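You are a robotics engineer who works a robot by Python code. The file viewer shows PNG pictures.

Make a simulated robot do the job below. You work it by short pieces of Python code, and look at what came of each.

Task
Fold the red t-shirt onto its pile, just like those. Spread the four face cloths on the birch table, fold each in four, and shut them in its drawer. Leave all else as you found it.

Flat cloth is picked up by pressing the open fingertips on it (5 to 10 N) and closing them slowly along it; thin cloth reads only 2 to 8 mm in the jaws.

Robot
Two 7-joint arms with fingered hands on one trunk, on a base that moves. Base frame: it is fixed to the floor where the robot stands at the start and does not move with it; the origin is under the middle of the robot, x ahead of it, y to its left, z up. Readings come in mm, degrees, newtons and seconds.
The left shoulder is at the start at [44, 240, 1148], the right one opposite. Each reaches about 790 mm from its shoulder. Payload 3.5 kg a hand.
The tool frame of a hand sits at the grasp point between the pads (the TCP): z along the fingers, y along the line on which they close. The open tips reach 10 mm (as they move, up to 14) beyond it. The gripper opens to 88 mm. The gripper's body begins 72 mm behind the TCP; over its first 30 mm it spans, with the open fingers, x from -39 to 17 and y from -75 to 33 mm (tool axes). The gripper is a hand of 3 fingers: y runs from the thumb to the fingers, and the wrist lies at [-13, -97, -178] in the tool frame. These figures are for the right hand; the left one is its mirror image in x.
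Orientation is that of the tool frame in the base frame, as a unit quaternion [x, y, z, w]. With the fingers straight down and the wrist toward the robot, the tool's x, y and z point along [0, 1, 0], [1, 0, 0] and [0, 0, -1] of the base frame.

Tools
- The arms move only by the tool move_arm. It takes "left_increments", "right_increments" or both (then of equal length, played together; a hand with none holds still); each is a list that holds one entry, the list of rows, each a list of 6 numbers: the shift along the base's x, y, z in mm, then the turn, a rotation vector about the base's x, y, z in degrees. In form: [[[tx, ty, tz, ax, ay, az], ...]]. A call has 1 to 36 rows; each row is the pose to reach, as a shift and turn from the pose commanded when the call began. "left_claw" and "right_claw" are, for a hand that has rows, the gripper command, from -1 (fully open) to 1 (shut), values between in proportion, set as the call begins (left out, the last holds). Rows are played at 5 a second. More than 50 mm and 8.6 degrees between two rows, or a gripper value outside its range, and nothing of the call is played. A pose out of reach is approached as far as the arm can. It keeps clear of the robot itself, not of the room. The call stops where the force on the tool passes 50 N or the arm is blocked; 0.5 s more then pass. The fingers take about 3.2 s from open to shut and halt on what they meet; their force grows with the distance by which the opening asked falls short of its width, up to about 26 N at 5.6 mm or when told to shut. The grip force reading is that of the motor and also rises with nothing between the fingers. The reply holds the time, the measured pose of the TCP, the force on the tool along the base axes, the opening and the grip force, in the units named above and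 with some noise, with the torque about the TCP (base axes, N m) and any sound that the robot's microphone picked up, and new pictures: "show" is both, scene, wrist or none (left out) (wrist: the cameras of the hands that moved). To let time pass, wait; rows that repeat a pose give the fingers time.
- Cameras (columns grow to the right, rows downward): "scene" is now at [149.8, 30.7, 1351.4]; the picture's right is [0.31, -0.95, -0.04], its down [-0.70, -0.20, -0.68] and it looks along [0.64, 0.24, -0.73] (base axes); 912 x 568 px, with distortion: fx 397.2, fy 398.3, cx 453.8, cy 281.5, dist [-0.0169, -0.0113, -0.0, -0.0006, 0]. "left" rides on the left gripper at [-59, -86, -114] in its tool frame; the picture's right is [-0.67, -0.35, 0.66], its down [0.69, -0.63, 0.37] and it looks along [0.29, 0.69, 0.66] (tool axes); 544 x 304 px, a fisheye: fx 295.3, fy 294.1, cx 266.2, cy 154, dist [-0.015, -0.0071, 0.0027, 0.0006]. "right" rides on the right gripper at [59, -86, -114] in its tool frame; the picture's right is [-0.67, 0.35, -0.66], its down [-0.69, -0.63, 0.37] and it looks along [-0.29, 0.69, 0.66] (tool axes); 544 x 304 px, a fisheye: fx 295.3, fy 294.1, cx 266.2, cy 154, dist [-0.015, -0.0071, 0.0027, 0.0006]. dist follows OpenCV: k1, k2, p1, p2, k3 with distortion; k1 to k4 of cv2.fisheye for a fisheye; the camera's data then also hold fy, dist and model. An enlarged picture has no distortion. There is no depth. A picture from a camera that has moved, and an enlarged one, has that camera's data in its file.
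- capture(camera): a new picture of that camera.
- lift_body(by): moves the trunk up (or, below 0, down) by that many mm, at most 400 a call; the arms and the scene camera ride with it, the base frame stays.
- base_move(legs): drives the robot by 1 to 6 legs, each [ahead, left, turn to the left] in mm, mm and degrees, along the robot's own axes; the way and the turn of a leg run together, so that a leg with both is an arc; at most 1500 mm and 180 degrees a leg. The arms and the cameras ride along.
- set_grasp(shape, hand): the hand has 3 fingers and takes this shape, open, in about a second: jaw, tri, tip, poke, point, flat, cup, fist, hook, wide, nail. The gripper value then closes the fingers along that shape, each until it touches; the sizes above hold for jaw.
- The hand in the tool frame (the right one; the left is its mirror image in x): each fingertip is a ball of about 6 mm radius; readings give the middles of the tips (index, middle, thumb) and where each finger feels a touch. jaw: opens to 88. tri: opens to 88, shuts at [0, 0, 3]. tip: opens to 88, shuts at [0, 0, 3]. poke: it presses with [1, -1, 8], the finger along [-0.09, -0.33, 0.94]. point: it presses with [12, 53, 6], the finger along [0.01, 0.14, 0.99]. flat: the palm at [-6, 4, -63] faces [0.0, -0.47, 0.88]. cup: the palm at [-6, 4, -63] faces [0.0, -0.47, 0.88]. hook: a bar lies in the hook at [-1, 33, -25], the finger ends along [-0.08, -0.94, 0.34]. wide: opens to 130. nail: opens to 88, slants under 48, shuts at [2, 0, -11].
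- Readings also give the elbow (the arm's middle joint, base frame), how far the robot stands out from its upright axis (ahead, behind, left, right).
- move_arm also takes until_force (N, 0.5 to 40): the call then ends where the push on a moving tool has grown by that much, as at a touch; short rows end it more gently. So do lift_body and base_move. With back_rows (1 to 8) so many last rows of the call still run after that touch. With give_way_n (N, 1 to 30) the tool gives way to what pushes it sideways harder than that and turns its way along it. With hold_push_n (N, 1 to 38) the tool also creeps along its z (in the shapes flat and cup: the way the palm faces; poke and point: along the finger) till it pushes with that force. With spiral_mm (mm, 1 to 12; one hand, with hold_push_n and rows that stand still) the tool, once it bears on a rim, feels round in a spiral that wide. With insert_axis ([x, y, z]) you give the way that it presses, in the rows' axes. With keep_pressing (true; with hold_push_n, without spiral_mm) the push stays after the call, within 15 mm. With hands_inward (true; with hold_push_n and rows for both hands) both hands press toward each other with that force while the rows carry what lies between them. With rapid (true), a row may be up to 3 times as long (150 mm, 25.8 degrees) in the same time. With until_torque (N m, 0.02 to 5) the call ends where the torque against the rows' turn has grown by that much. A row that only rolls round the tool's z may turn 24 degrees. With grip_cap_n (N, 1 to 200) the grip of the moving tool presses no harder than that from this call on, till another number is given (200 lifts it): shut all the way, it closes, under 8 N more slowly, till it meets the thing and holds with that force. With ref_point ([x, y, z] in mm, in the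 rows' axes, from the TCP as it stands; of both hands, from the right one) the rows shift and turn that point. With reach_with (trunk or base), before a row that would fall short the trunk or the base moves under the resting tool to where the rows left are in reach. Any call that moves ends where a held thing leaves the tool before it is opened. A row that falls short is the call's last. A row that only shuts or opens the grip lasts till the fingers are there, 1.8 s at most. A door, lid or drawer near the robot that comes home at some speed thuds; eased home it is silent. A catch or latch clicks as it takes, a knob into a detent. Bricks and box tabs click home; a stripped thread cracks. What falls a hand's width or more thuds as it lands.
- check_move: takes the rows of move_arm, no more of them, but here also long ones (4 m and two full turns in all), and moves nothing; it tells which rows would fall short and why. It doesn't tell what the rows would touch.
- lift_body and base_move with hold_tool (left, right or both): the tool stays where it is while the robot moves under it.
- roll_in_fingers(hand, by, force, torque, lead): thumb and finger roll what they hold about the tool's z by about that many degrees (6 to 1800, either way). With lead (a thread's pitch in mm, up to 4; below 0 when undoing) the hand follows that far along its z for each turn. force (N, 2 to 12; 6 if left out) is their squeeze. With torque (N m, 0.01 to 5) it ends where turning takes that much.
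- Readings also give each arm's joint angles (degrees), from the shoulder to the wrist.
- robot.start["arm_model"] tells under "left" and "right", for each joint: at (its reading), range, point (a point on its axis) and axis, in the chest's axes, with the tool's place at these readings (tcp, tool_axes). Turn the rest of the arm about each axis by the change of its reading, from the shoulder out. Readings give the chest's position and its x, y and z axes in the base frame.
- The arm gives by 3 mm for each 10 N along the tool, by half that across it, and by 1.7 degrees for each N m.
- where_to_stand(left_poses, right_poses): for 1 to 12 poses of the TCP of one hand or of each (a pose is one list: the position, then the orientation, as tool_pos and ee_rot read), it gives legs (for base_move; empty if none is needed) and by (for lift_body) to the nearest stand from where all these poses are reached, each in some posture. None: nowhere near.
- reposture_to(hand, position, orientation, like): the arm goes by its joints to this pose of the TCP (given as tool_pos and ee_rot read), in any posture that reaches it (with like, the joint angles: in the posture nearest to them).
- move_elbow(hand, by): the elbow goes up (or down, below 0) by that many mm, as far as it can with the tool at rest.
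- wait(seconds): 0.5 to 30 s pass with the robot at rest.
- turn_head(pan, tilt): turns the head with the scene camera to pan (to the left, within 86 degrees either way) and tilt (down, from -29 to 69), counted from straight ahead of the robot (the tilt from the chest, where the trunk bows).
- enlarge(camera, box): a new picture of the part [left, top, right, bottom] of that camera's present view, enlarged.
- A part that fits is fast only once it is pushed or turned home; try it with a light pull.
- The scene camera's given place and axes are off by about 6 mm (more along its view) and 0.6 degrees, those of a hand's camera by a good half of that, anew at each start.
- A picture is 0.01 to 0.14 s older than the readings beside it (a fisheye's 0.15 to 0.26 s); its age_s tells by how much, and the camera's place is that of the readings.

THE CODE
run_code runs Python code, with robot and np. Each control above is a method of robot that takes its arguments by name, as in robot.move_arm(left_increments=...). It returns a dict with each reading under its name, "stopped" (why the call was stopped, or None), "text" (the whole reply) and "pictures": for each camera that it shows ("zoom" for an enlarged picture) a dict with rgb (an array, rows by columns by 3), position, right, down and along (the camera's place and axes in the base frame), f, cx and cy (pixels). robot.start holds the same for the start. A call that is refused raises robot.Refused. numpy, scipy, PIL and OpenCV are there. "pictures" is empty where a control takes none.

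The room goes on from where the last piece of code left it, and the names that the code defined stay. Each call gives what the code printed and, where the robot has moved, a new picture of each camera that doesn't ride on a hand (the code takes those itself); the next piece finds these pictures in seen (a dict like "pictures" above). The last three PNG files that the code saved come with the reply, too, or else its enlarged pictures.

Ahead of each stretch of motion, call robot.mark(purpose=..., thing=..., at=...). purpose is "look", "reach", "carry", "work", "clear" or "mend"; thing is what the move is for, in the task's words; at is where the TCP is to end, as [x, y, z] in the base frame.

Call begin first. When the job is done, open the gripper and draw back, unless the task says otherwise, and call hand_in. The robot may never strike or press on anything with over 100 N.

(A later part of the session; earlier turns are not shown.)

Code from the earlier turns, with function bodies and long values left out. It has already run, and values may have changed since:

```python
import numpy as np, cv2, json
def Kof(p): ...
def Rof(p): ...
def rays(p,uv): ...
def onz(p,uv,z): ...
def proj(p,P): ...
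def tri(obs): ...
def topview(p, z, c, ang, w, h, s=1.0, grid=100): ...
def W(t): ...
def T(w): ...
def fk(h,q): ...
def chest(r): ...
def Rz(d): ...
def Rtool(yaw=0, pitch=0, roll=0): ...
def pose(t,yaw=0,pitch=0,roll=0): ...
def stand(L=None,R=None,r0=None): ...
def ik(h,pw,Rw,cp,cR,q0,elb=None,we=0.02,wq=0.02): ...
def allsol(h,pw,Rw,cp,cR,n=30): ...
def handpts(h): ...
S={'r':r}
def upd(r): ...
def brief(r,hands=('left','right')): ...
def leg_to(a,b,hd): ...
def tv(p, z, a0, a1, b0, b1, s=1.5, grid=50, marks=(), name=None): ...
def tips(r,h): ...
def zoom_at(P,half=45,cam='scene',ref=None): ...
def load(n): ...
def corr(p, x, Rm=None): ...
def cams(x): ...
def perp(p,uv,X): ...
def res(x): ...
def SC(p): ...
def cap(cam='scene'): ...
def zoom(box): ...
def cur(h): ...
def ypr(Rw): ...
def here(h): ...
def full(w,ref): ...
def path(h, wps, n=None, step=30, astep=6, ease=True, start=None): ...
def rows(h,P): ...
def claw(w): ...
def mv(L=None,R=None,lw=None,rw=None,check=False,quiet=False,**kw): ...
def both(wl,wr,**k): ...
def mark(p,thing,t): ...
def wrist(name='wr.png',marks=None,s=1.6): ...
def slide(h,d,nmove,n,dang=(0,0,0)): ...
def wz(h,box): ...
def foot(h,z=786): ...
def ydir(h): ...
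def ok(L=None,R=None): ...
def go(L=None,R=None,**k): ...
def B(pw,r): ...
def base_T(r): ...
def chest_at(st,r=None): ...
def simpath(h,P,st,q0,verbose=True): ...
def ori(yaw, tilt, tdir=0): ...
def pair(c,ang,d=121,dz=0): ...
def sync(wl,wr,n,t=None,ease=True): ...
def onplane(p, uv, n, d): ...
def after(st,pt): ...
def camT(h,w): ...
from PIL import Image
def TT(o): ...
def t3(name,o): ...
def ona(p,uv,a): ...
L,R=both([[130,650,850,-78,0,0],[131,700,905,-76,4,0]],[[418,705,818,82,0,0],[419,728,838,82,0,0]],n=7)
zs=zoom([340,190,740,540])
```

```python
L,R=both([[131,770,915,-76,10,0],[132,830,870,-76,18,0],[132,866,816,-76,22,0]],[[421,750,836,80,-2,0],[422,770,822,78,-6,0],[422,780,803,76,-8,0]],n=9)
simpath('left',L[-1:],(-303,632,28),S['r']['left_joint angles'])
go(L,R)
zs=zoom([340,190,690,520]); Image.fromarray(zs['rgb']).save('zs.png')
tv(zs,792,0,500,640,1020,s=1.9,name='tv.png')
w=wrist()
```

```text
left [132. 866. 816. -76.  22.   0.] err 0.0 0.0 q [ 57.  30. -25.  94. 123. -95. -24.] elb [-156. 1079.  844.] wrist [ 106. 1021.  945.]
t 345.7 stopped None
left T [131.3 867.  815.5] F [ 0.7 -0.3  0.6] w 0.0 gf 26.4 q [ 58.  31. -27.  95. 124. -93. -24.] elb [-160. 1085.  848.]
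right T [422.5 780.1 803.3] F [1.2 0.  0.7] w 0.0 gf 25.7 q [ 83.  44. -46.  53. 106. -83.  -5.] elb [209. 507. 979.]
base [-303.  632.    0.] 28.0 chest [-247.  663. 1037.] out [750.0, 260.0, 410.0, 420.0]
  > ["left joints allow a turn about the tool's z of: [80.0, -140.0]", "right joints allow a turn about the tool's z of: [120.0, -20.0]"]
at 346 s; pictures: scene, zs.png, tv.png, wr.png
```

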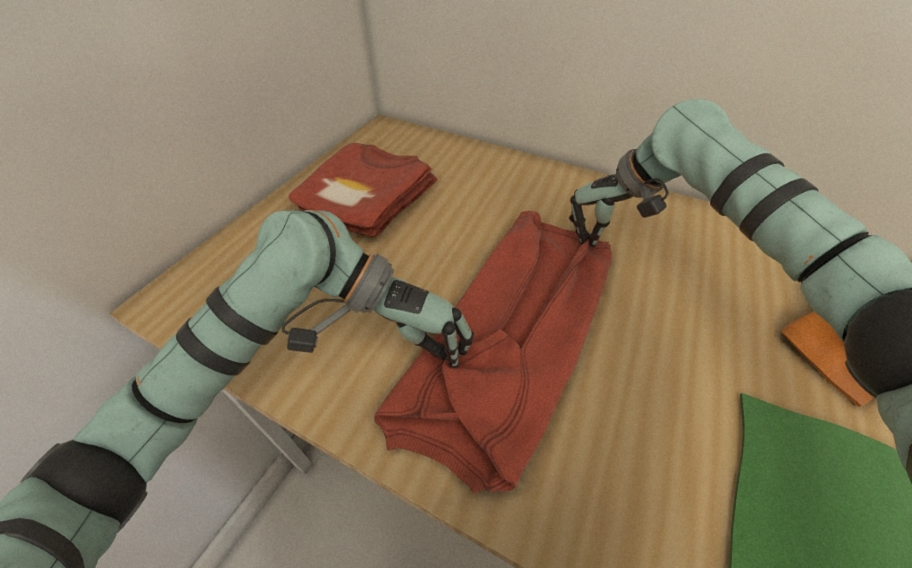

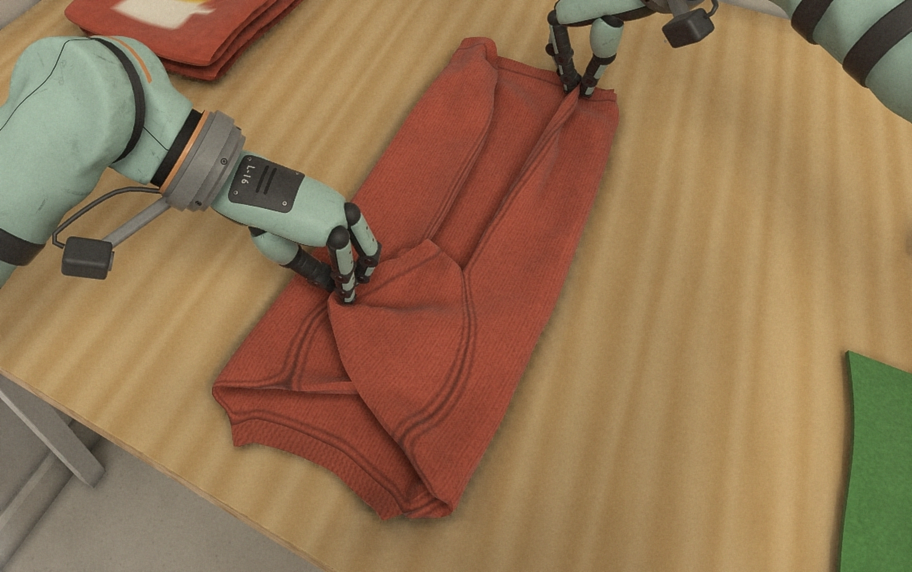

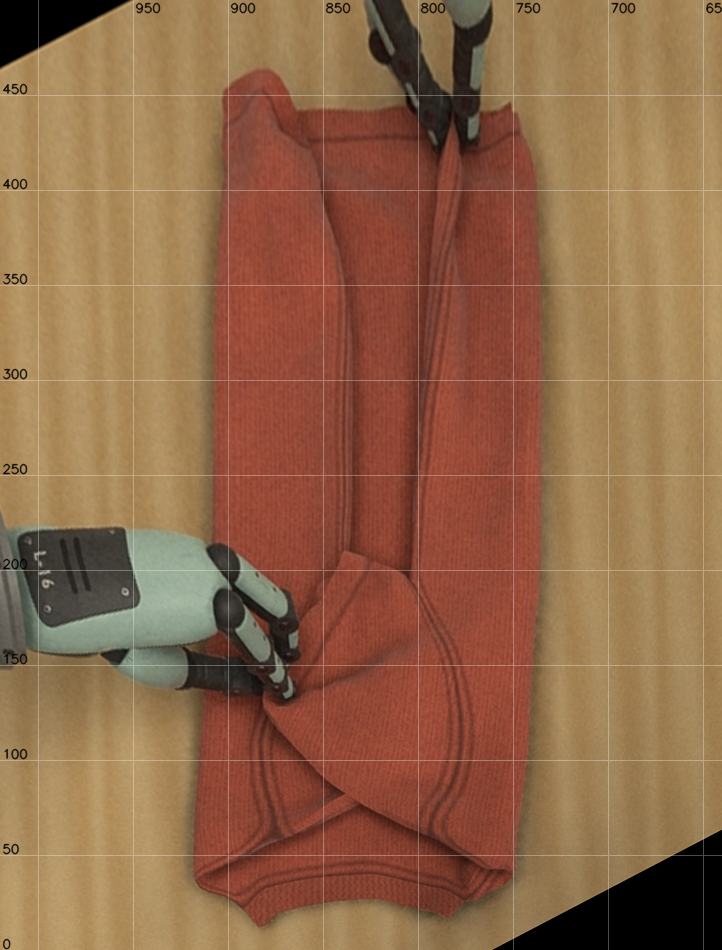

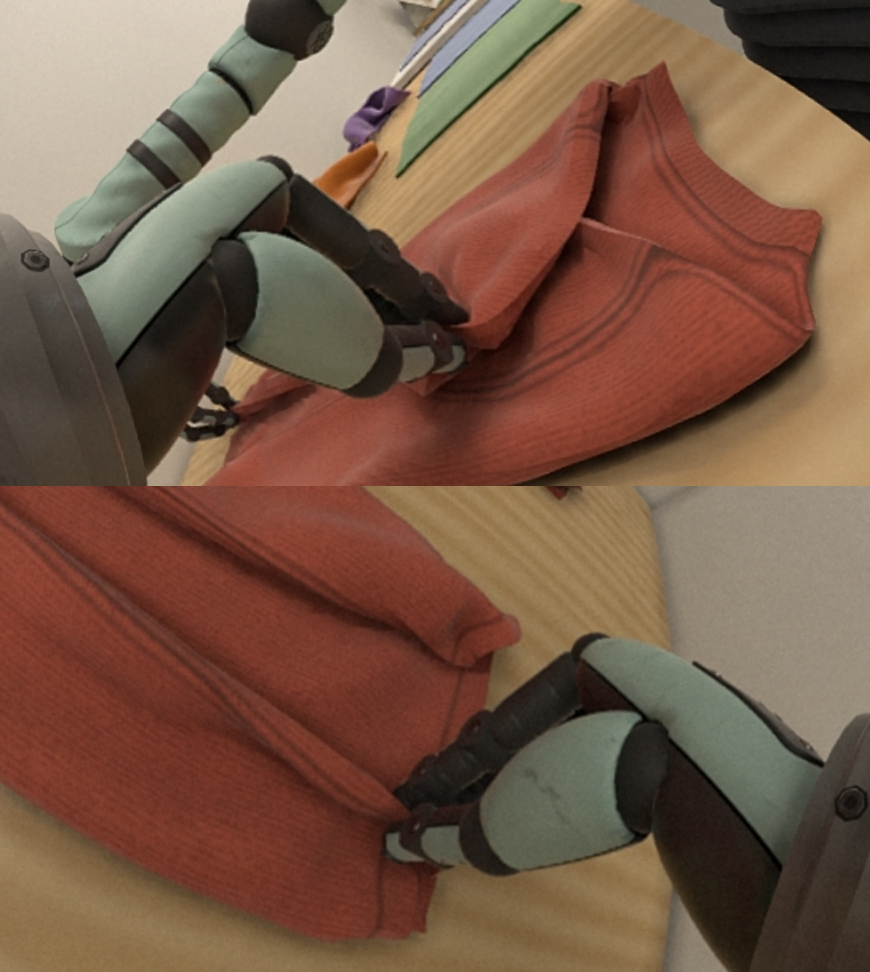

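```python
mark('clear','red t-shirt right side',[150,920,880])
mv(slide('left',[0,2,-3],2,3),slide('right',[0,2,1],2,3),lw=24,rw=24)
L,R=both([[131,884,818,-74,18,0],[150,920,865,-55,10,0],[185,900,890,-20,5,0]],[[422,800,810,76,-5,0],[420,808,845,70,-2,0],[400,730,885,50,0,0]],n=9)
st=(-272,828,0)
print(after(st,L[-1][:3]),after(st,R[-1][:3]))
simpath('left',L[-1:],(-303,632,28),S['r']['left_joint angles'])
print(after((-303,632,28),[0,0,0]))
def before(st,pt):
    s0=base_T(S['r']); v=Rz(s0[2]-st[2])@np.array([pt[0]-st[0],pt[1]-st[1],0]); return np.array([s0[0]+v[0],s0[1]+v[1],pt[2]]).round()
print(before(st,[330,915,880]),before(st,[330,740,880]))
```

```text
t 346.8 stopped None
left T [131.8 868.7 812.7] F [0.2 0.  1.1] w 23.6 gf 0.0 q [ 58.  31. -27.  95. 124. -93. -25.] elb [-161. 1085.  847.]
right T [422.9 782.6 804.3] F [ 0.8  0.  -1. ] w 24.8 gf 0.0 q [ 84.  43. -46.  52. 106. -83.  -5.] elb [208. 509. 980.]
base [-303.  632.    0.] 28.0 chest [-247.  663. 1037.] out [760.0, 260.0, 410.0, 420.0]
  > ["left joints allow a turn about the tool's z of: [80.0, -140.0]", "right joints allow a turn about the tool's z of: [120.0, -20.0]"]
[285. 835. 890.] [395. 584. 885.]
left [185. 900. 890. -20.   5.   0.] err 0.1 0.0 q [  70.   31.  -29.  108.   85. -104.   50.] elb [-112. 1087.  899.] wrist [  84.  950. 1059.]
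[ 0. -0.  0.]
[187. 992. 880.] [270. 837. 880.]
at 347 s; pictures: scene
```

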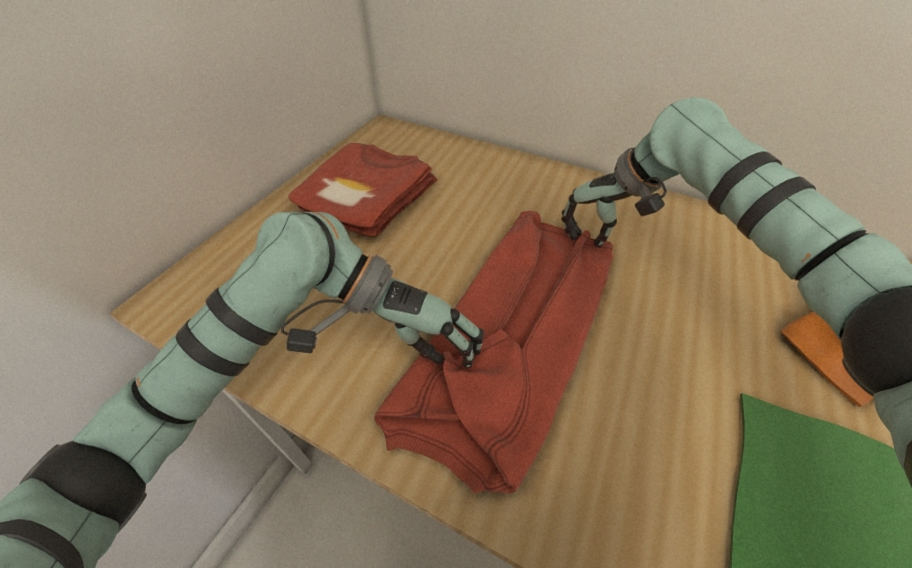

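```python
L,R=both([[131,884,818,-74,18,0],[150,930,865,-45,10,0],[200,1000,890,8,5,0]],[[422,799,810,76,-5,0],[415,808,850,70,-2,0],[300,820,890,50,5,0]],n=13)
simpath('left',L[-1:],(-303,632,28),S['r']['left_joint angles'])
go(L,R,lw=34,rw=34)
mark('reach','red t-shirt hem',[425,890,793])
r=upd(robot.base_move(legs=[leg_to(-272,828,0)])); brief(r)
zs=zoom([340,210,580,540]); Image.fromarray(zs['rgb']).save('zs.png')
tv(zs,792,-20,500,680,980,s=1.9,name='tv.png')
w=wrist()
```

```text
left [ 200. 1000.  890.    8.    5.    0.] err 0.1 0.0 q [  67.   32.  -22.  104.   74. -114.   67.] elb [-125. 1094.  891.] wrist [  87.  997. 1059.]
t 349.8 stopped None
left T [ 200.7 1000.1  889.8] F [-0.   0.8 -0.7] w 33.5 gf 0.1 q [  75.   44.  -37.  105.   78. -102.   73.] elb [-139. 1133.  947.]
right T [299.3 819.4 890.1] F [ 2.5  0.1 -2.1] w 33.1 gf 0.1 q [ 84.  58. -53. 106.  81. -81.  68.] elb [ 211.  441. 1011.]
base [-303.  632.    0.] 28.0 chest [-247.  662. 1037.] out [670.0, 260.0, 440.0, 480.0]
  > ["left joints allow a turn about the tool's z of: [130.0, -70.0]", "right joints allow a turn about the tool's z of: [120.0, -120.0]"]
t 352.0 stopped None
left T [345.1 919.7 889.3] F [ 1.1 -0.8 -0.1] w 33.5 gf 0.0 q [  75.   44.  -37.  105.   78. -101.   72.] elb [ 106. 1196.  946.]
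right T [348.6 713.7 889.9] F [-0.1 -1.3 -1.7] w 33.1 gf 0.0 q [ 84.  58. -53. 105.  81. -81.  68.] elb [  93.  419. 1011.]
base [-267.  829.    0.] -0.3 chest [-208.  829. 1037.] out [670.0, 260.0, 440.0, 480.0]
at 352 s; pictures: scene, zs.png, tv.png, wr.png
```

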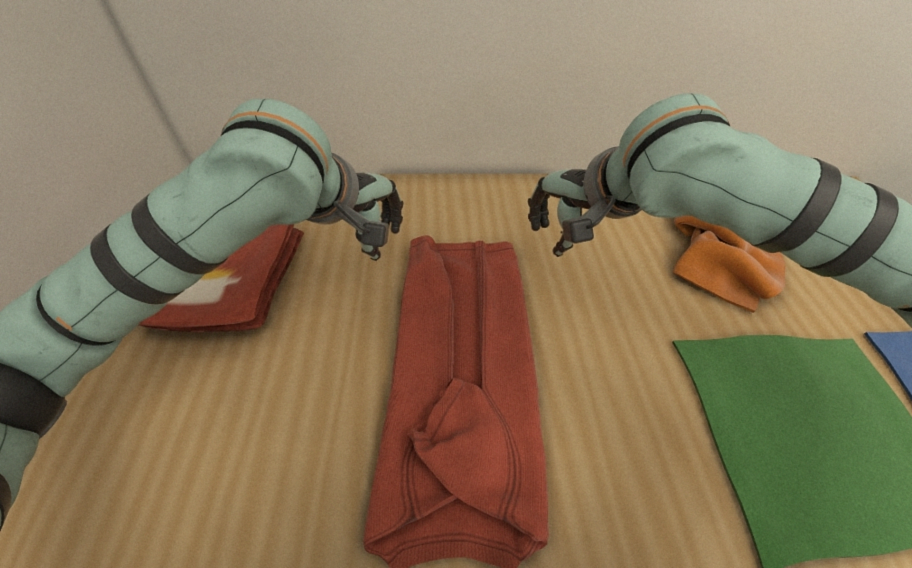

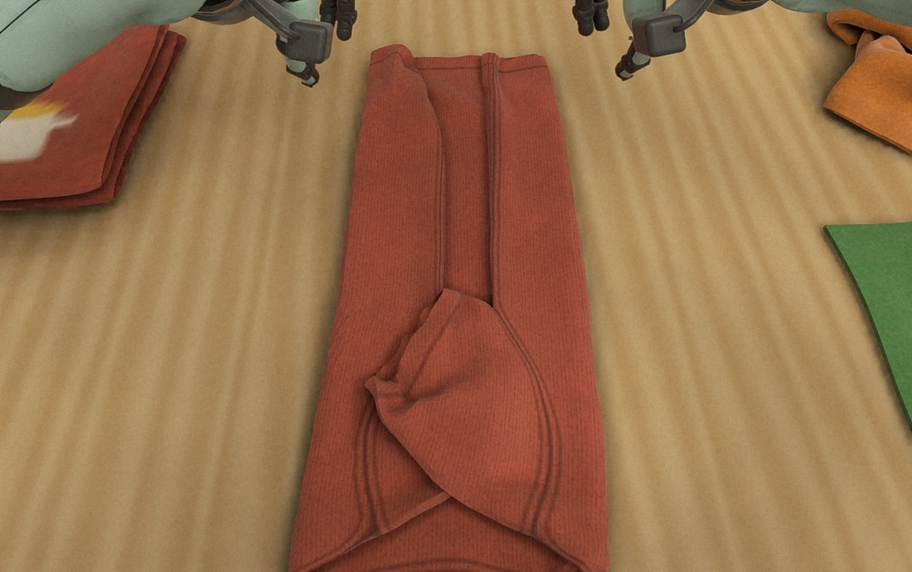

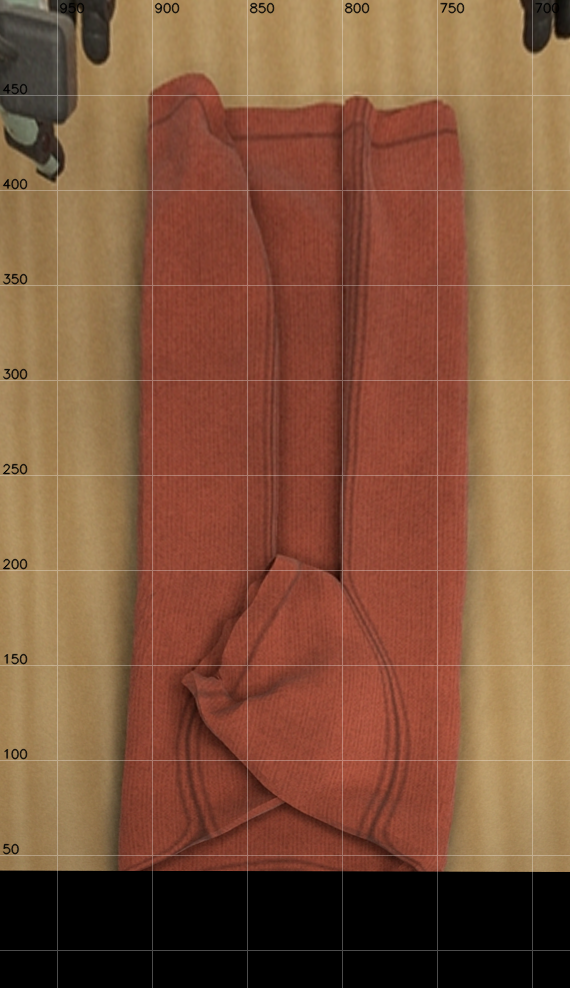

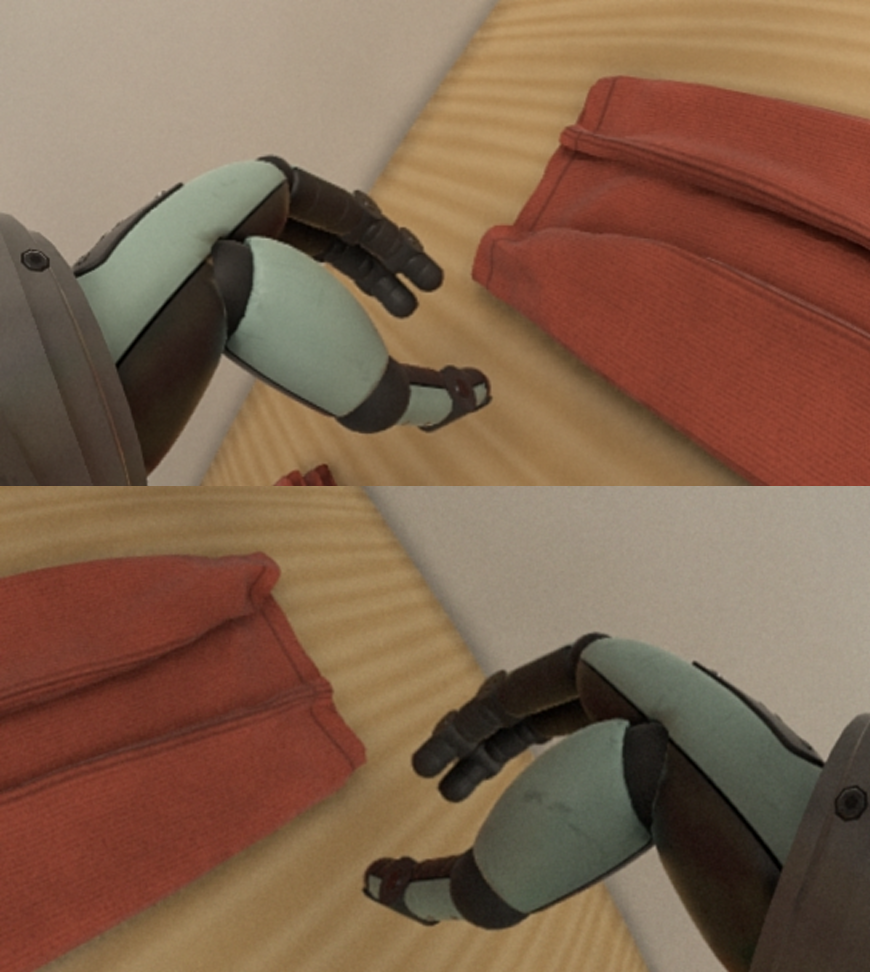

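```python
L,R=both([[425,890,840,-20,2,0],[437,884,797,-20,0,0]],[[420,752,840,24,2,0],[433,760,797,24,0,0]],n=7)
go(L,R,lw=32,rw=32)
mv(slide('left',[0,0,0],1,3),slide('right',[0,0,0],1,3),hold_push_n=5)
w=wrist('wr0.png')
mark('work','red t-shirt half fold',[70,890,815])
mv(slide('left',[-10,3,0],5,7),slide('right',[-10,-4,0],5,7),lw=0,rw=0,hold_push_n=5)
L,R=both([[405,887,848,-18,5,0],[345,888,905,-16,16,0]],[[402,757,848,22,5,0],[342,758,905,20,16,0]],n=7)
go(L,R)
zs=zoom([340,170,580,500]); Image.fromarray(zs['rgb']).save('zs.png')
w=wrist()
```

```text
t 354.0 stopped None
left T [436.4 883.3 797.1] F [ 0.4 -0.6 -0.4] w 33.1 gf 0.1 q [ 79.  28. -42.  69.  66. -82.  49.] elb [ 128. 1111.  930.]
right T [432.7 759.9 797.2] F [ 0.1  0.6 -0.4] w 32.2 gf 0.0 q [ 85.  37. -57.  71.  76. -70.  47.] elb [132. 515. 968.]
base [-267.  829.    0.] -0.3 chest [-208.  829. 1037.] out [760.0, 260.0, 360.0, 390.0]
  > ["left joints allow a turn about the tool's z of: [50.0, -80.0]", "right joints allow a turn about the tool's z of: [80.0, -50.0]"]
t 355.1 stopped None
left T [436.5 883.6 792.7] F [-0.7  0.3  3.1] w 33.1 gf 0.0 q [ 79.  28. -42.  68.  66. -81.  49.] elb [ 128. 1109.  928.]
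right T [433.  759.9 792.6] F [-0.6  1.   5.4] w 32.8 gf 0.1 q [ 84.  36. -57.  70.  76. -70.  47.] elb [131. 517. 965.]
base [-267.  829.    0.] -0.3 chest [-209.  829. 1037.] out [760.0, 260.0, 360.0, 380.0]
  > ["left joints allow a turn about the tool's z of: [50.0, -80.0]", "right joints allow a turn about the tool's z of: [80.0, -50.0]"]
t 357.0 stopped None
left T [426.6 886.6 793.2] F [ 1.2 -0.4  5.2] w 0.0 gf 8.7 q [ 77.  29. -42.  72.  66. -82.  51.] elb [ 124. 1119.  924.]
right T [422.5 756.  793.5] F [0.4 0.9 6.7] w 0.0 gf 23.5 q [ 83.  38. -57.  74.  75. -71.  49.] elb [128. 506. 964.]
base [-267.  829.    0.] -0.3 chest [-210.  829. 1037.] out [740.0, 260.0, 370.0, 400.0]
  > ["left joints allow a turn about the tool's z of: [60.0, -80.0]", "right joints allow a turn about the tool's z of: [90.0, -60.0]"]
t 359.0 stopped None
left T [345.3 888.1 901.5] F [ 0.5 -0.5  0.4] w 0.0 gf 25.6 q [  72.   40.  -37.  111.   62. -101.   80.] elb [ 106. 1178.  924.]
right T [342.5 757.2 901.1] F [-0.7  0.1 -2.8] w 0.0 gf 26.0 q [ 82.  53. -52. 112.  65. -84.  81.] elb [102. 437. 990.]
base [-267.  829.    0.] -0.3 chest [-208.  829. 1037.] out [640.0, 260.0, 420.0, 460.0]
  > ["left joints allow a turn about the tool's z of: [170.0, -50.0]", "right joints allow a turn about the tool's z of: [60.0, -170.0]"]
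at 359 s; pictures: scene, wr0.png, zs.png, wr.png
```

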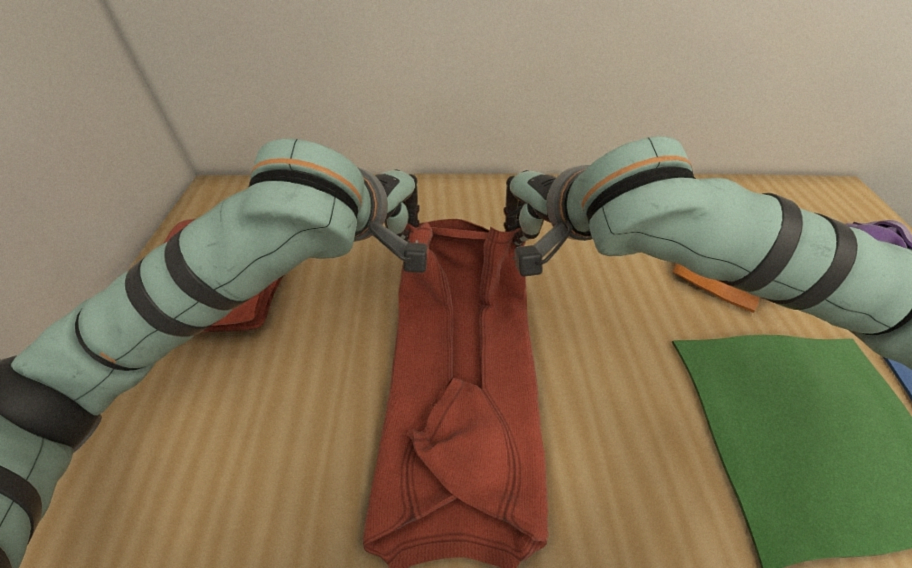

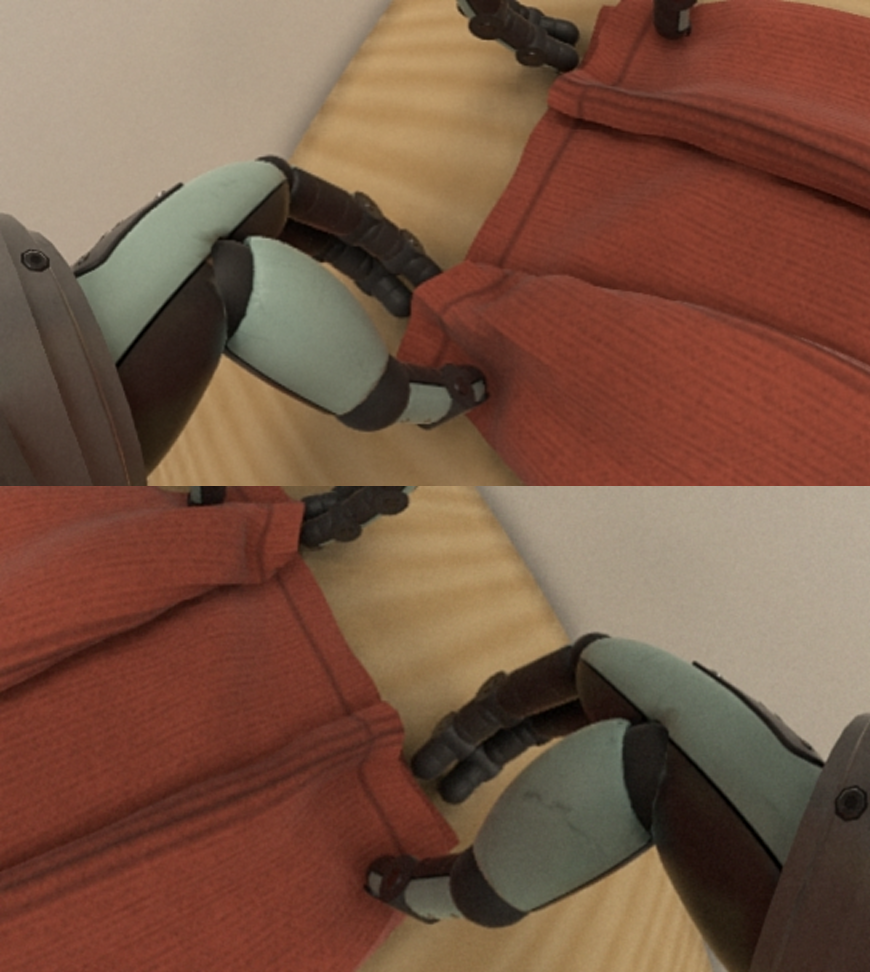

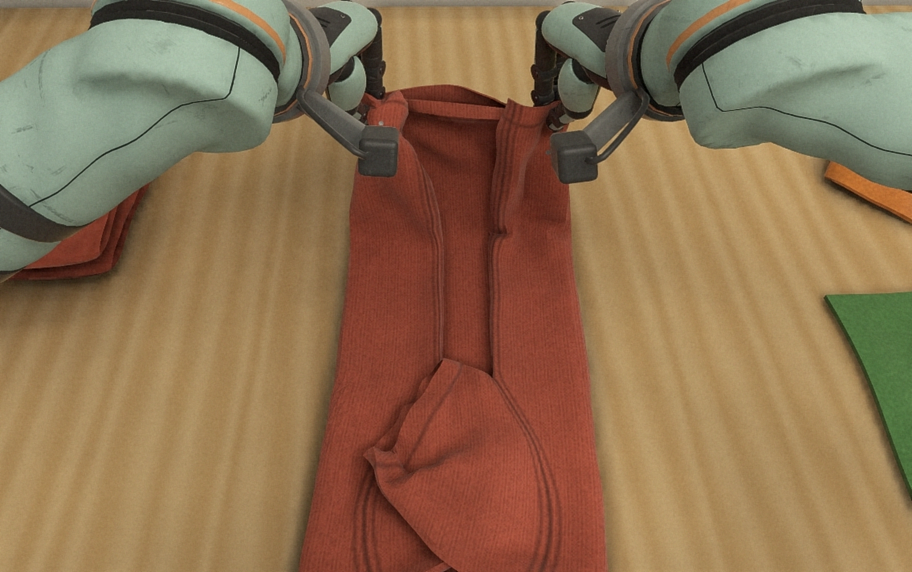

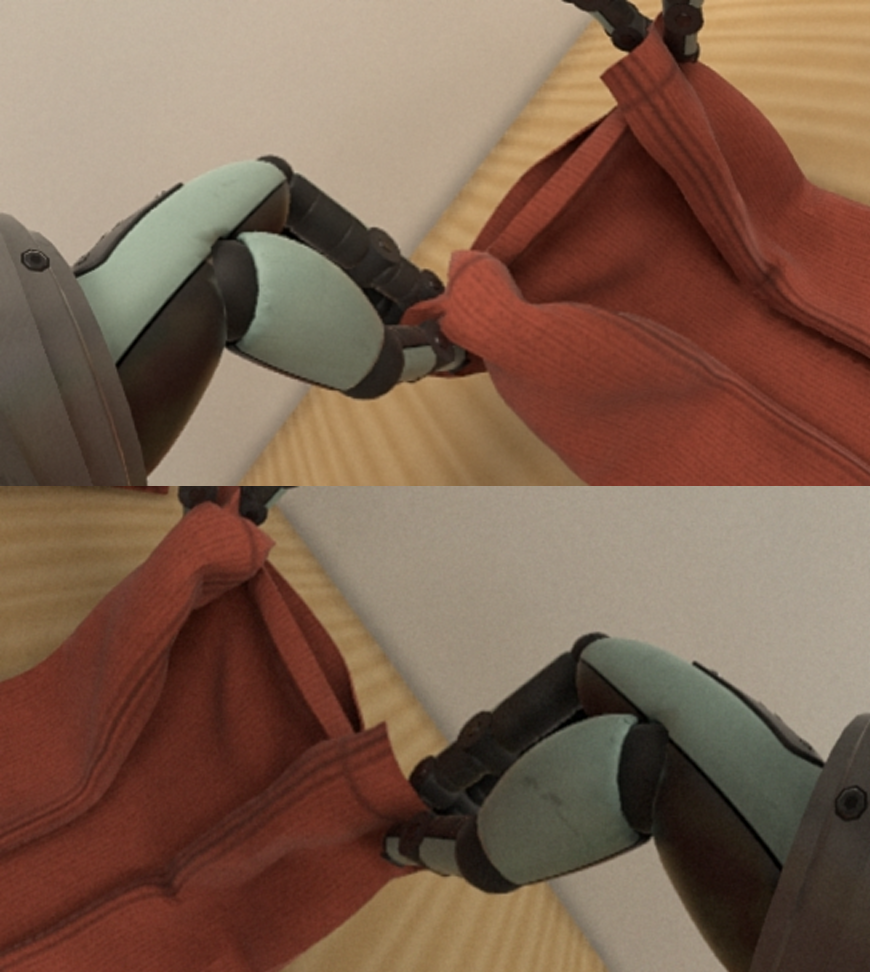

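```python
r=upd(robot.base_move(legs=[leg_to(-467,835,0)])); brief(r)
zs0=zoom([340,170,580,400]); Image.fromarray(zs0['rgb']).save('zs0.png')
L,R=both([[108,897,865,-18,24,0],[78,899,828,-18,26,0]],[[106,765,865,22,24,0],[76,767,828,22,26,0]],n=6)
simpath('left',L[-1:],(-467,835,0),S['r']['left_joint angles']); simpath('right',R[-1:],(-467,835,0),S['r']['right_joint angles'])
go(L,R)
zs=zoom([340,200,580,420]); Image.fromarray(zs['rgb']).save('zs.png')
w=wrist()
```

```text
t 361.0 stopped None
left T [144.2 898.7 902.7] F [ 0.3  0.2 -0.7] w 0.0 gf 26.2 q [  72.   40.  -37.  111.   62. -101.   80.] elb [ -96. 1187.  924.]
right T [142.3 768.  902.7] F [ 1.2 -1.3 -1.3] w 0.0 gf 26.1 q [ 82.  53. -52. 112.  65. -84.  81.] elb [-94. 445. 991.]
base [-467.  834.    0.] 0.2 chest [-409.  835. 1037.] out [640.0, 260.0, 420.0, 460.0]
left [ 78. 899. 828. -18.  26.   0.] err 0.0 0.0 q [ 54.  43. -44. 127.  35. -89.  83.] elb [-158. 1224.  860.] wrist [-75. 962. 945.]
right [ 76. 767. 828.  22.  26.   0.] err 0.0 0.0 q [ 63.  53. -55. 128.  35. -80.  90.] elb [-140.  416.  914.] wrist [-72. 693. 945.]
t 363.0 stopped None
left T [ 78.6 899.5 827. ] F [ 1.1  1.3 -0.9] w 0.0 gf 26.2 q [ 53.  41. -42. 127.  35. -90.  81.] elb [-162. 1220.  852.]
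right T [ 76.8 767.  827. ] F [ 0.   0.5 -0.2] w 0.0 gf 25.9 q [ 62.  53. -54. 129.  35. -80.  90.] elb [-143.  416.  913.]
base [-467.  834.    0.] 0.2 chest [-408.  835. 1037.] out [570.0, 260.0, 460.0, 490.0]
  > ["left joints allow a turn about the tool's z of: [310.0, -80.0]", "right joints allow a turn about the tool's z of: [90.0, -50.0]"]
at 363 s; pictures: scene, zs0.png, zs.png, wr.png
```

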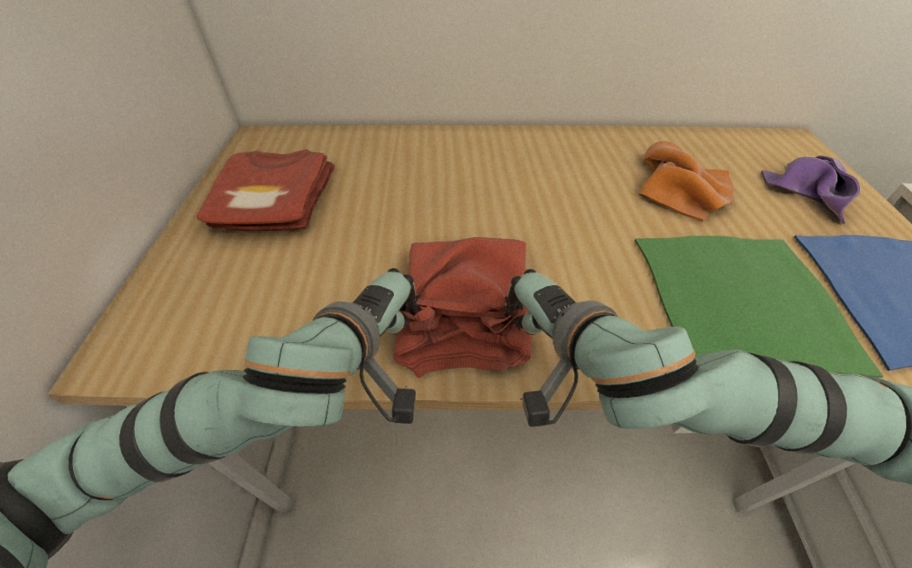

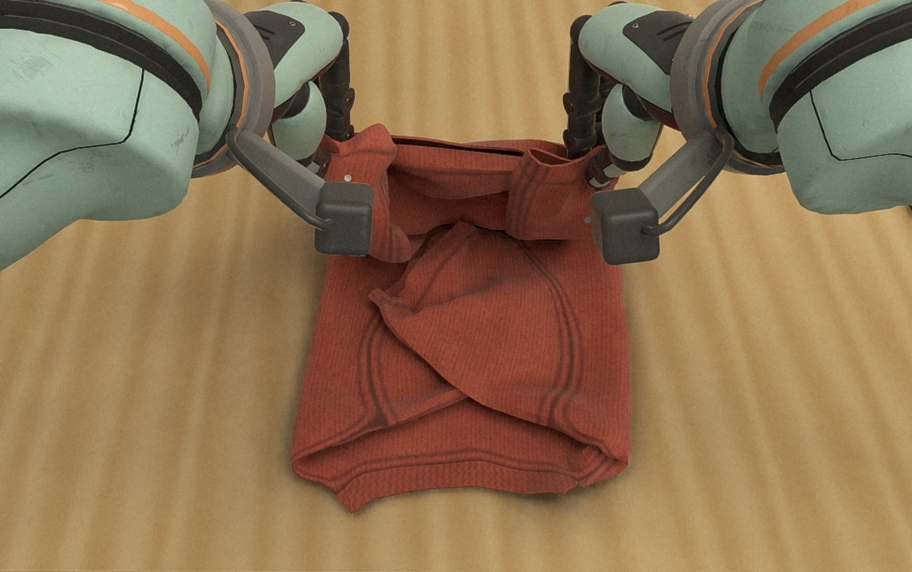

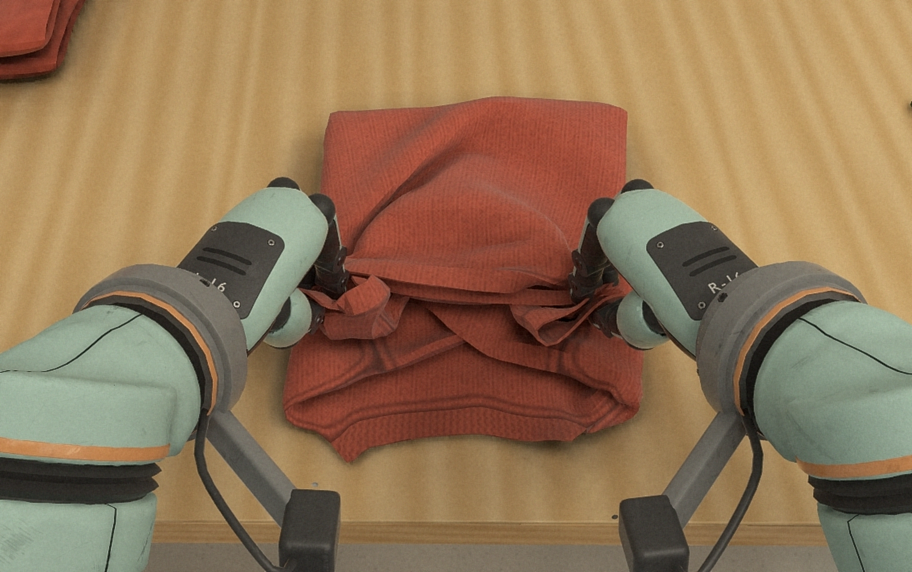

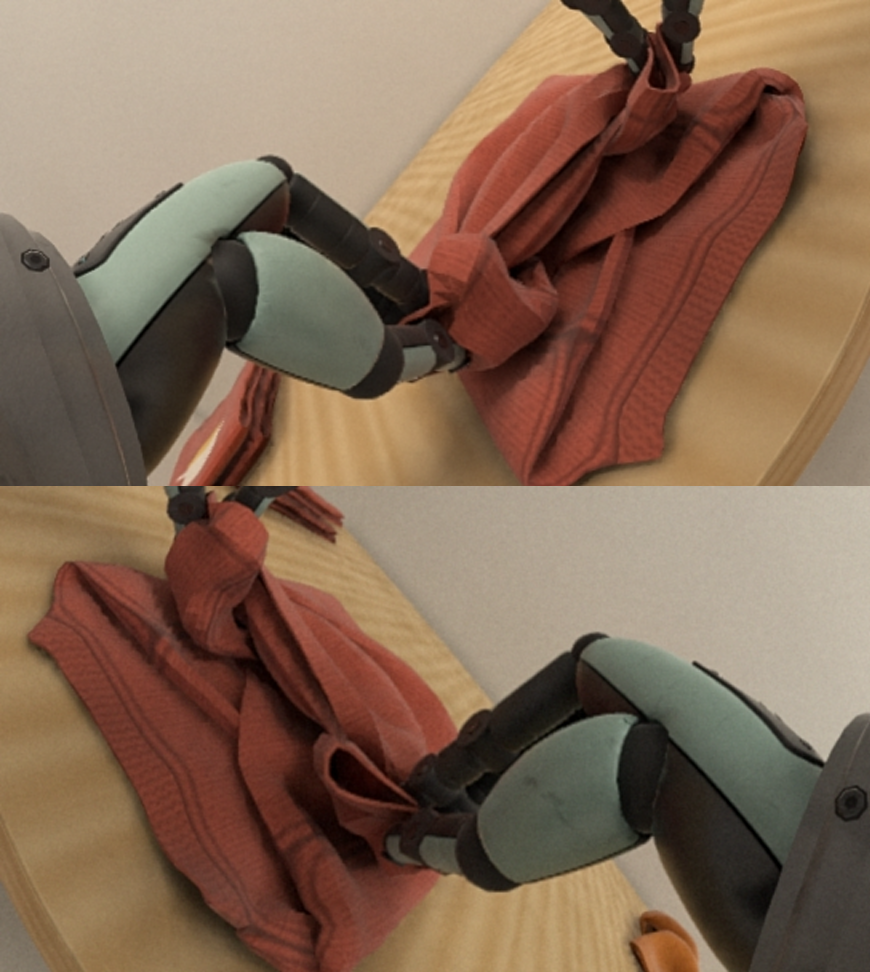

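```python
for z in (795,810): print(z,[T(onz(zs,u,z)).round()[0,:2] for u in [(331,112),(500,97),(626,109)]])
t3('L tip',[(zs,(348,462)),(w['left'],(661/1.6,461/1.6)),(w['right'],(28/1.6,(636-486)/1.6))])
t3('L shoulder',[(zs,(285,405)),(w['right'],(67/1.6,(563-486)/1.6))])
t3('R shoulder',[(zs,(640,405)),(w['left'],(795/1.6,80/1.6))])
print([T(onz(zs,u,785)).round()[0,:2] for u in [(289,422),(330,441),(572,441),(620,427),(637,415),(460,436)]])
```

```text
795 [array([240., 910.]), array([254., 806.]), array([244., 730.])]
810 [array([224., 907.]), array([238., 807.]), array([228., 733.])]
L tip [ 12. 886. 784.] [0.6 0.6 0.4]
L shoulder [ 35. 917. 793.] [1.6 1.6]
R shoulder [ 40. 745. 789.] [0.3 0.3]
[array([ 33., 915.]), array([ 22., 894.]), array([ 23., 779.]), array([ 31., 756.]), array([ 37., 747.]), array([ 25., 832.])]
at 363 s; pictures: none, as the robot has not moved
```

```python
L,R=both([[64,898,815,-18,14,0]],[[66,767,815,22,14,0]],n=3)
go(L,R)
mark('reach','red t-shirt shoulder corners',[44,896,797])
L,R=both([[58,897,815,-18,8,0],[44,896,812,-18,0,0]],[[61,767,815,22,8,0],[49,768,812,22,0,0]],n=8)
go(L,R,lw=46,rw=46)
zs=zoom([370,220,560,400]); Image.fromarray(zs['rgb']).save('zs.png')
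w=wrist(marks=np.vstack([foot('left',786),foot('right',786)]))
```

```text
t 367.4 stopped None
left T [ 64.  897.9 814.9] F [0.5 0.8 0.5] w 0.0 gf 25.6 q [  57.   40.  -42.  125.   52. -103.   85.] elb [-145. 1207.  862.]
right T [ 66.4 767.  815.3] F [ 0.8  0.9 -1.2] w 0.0 gf 25.8 q [ 68.  53. -56. 126.  53. -88.  90.] elb [-124.  426.  934.]
base [-467.  834.    0.] 0.2 chest [-408.  835. 1037.] out [570.0, 260.0, 440.0, 480.0]
  > ["left joints allow a turn about the tool's z of: [300.0, -70.0]", "right joints allow a turn about the tool's z of: [50.0, -300.0]"]
t 369.3 stopped None
left T [ 44.7 895.3 812.4] F [0.2 1.2 0.3] w 45.9 gf 0.1 q [  63.   38.  -42.  122.   73. -116.   92.] elb [-123. 1192.  880.]
right T [ 48.6 767.6 811.5] F [ 1.1  0.7 -0.4] w 46.1 gf 0.1 q [ 75.  52. -57. 122.  74. -96.  90.] elb [-104.  442.  958.]
base [-467.  834.    0.] 0.2 chest [-408.  835. 1037.] out [580.0, 260.0, 430.0, 460.0]
  > ["left joints allow a turn about the tool's z of: [150.0, -40.0]", "right joints allow a turn about the tool's z of: [50.0, -140.0]"]
at 370 s; pictures: scene, zs.png, wr.png
```

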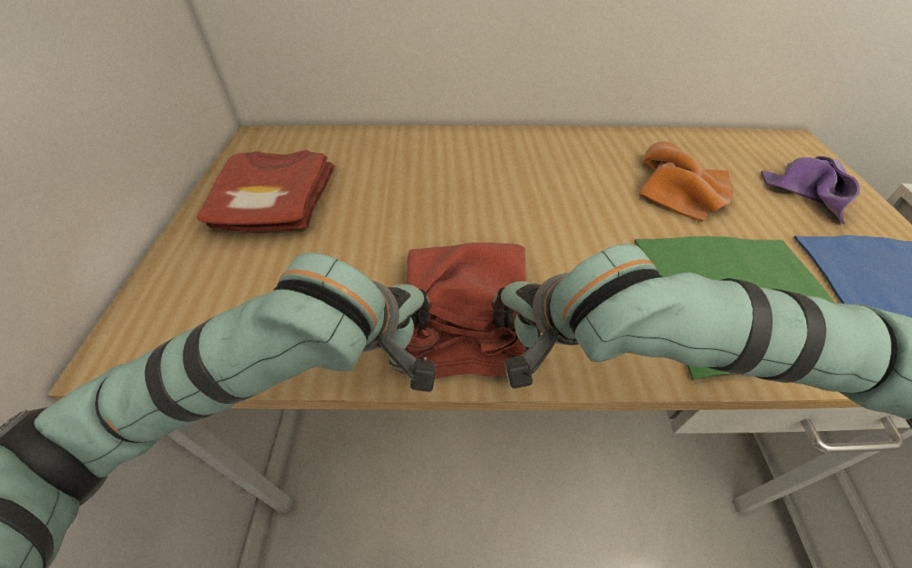

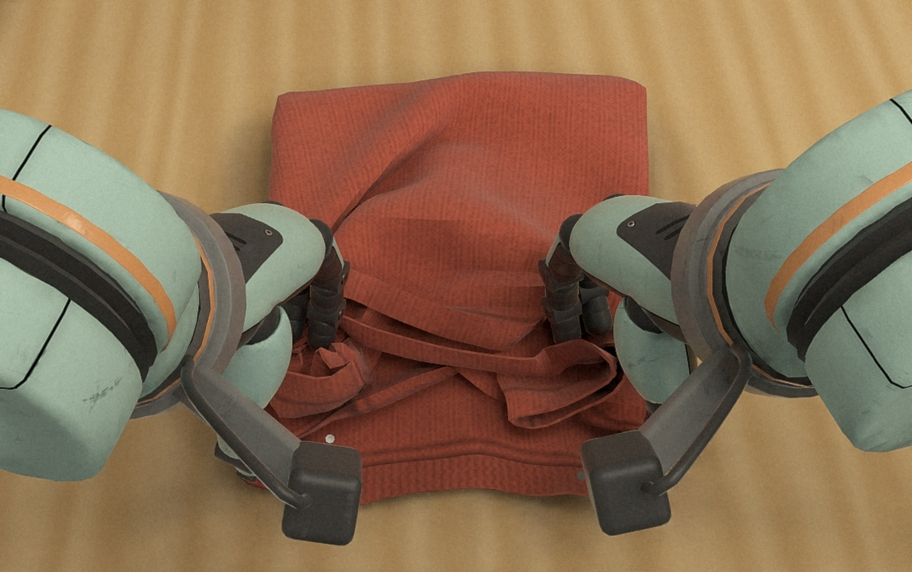

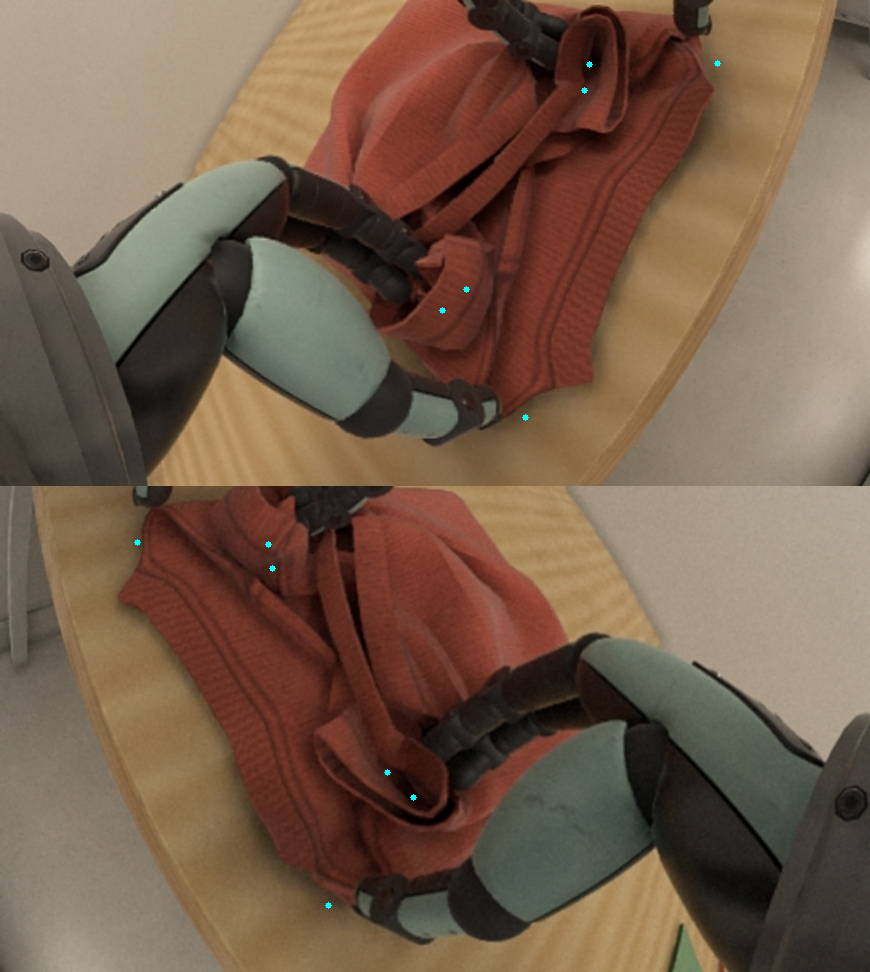

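```python
L,R=both([[45,896,801,-18,2,0]],[[50,768,801,22,2,0]],n=2)
go(L,R)
mv(slide('left',[0,0,0],1,4),slide('right',[0,0,0],1,4),hold_push_n=5)
mv(slide('left',[10,-1,0],7,9),slide('right',[10,1,0],7,9),lw=0,rw=0,hold_push_n=5)
w=wrist('wr0.png')
mark('carry','red t-shirt',[465,1180,840])
L,R=both([[68,897,850,-18,10,0],[110,898,915,-18,22,0]],[[72,767,850,22,10,0],[113,766,915,22,22,0]],n=7)
go(L,R)
zs=zoom([360,180,570,400]); Image.fromarray(zs['rgb']).save('zs.png')
w=wrist()
```

```text
t 370.3 stopped None
left T [ 44.5 896.2 801.6] F [0.  0.  0.9] w 45.7 gf 0.1 q [  61.   38.  -42.  122.   69. -113.   90.] elb [-130. 1195.  871.]
right T [ 50.1 768.5 801.5] F [ 0.6  0.3 -0.9] w 46.1 gf 0.0 q [ 73.  51. -57. 122.  69. -94.  90.] elb [-109.  440.  948.]
base [-467.  834.    0.] 0.2 chest [-408.  835. 1037.] out [580.0, 260.0, 430.0, 460.0]
  > ["left joints allow a turn about the tool's z of: [160.0, -30.0]", "right joints allow a turn about the tool's z of: [50.0, -160.0]"]
t 371.5 stopped None
left T [ 44.1 896.1 798.9] F [ 0.4 -0.2  1.1] w 46.3 gf 0.0 q [  61.   38.  -42.  122.   68. -113.   89.] elb [-132. 1194.  870.]
right T [ 50.  768.2 796.5] F [ 0.4 -0.4  3.6] w 45.9 gf 0.0 q [ 72.  51. -58. 122.  68. -93.  90.] elb [-111.  439.  944.]
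base [-467.  834.    0.] 0.2 chest [-409.  835. 1038.] out [580.0, 260.0, 430.0, 460.0]
  > ["left joints allow a turn about the tool's z of: [160.0, -30.0]", "right joints allow a turn about the tool's z of: [50.0, -160.0]"]
t 373.8 stopped None
left T [ 54.8 895.3 796. ] F [ 1.4 -0.8  4.7] w 0.0 gf 18.4 q [  61.   37.  -42.  119.   67. -110.   87.] elb [-131. 1192.  870.]
right T [ 60.3 769.7 797.1] F [0.8 2.1 6.1] w 0.0 gf 26.8 q [ 73.  50. -57. 120.  68. -92.  88.] elb [-108.  444.  944.]
base [-467.  834.    0.] 0.2 chest [-409.  835. 1038.] out [570.0, 260.0, 430.0, 460.0]
  > ["left joints allow a turn about the tool's z of: [170.0, -40.0]", "right joints allow a turn about the tool's z of: [50.0, -160.0]"]
t 375.9 stopped None
left T [109.8 898.  913.1] F [ 0.4 -1.  -0.9] w 0.0 gf 26.1 q [  67.   40.  -34.  122.   58. -103.   81.] elb [-112. 1198.  905.]
right T [113.  765.3 912.9] F [-2.9 -0.3 -3.5] w 0.0 gf 26.4 q [ 76.  55. -48. 122.  59. -85.  84.] elb [-109.  427.  976.]
base [-467.  834.    0.] 0.2 chest [-408.  835. 1037.] out [610.0, 260.0, 430.0, 480.0]
  > ["left joints allow a turn about the tool's z of: [300.0, -70.0]", "right joints allow a turn about the tool's z of: [50.0, -290.0]"]
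at 376 s; pictures: scene, wr0.png, zs.png, wr.png
```

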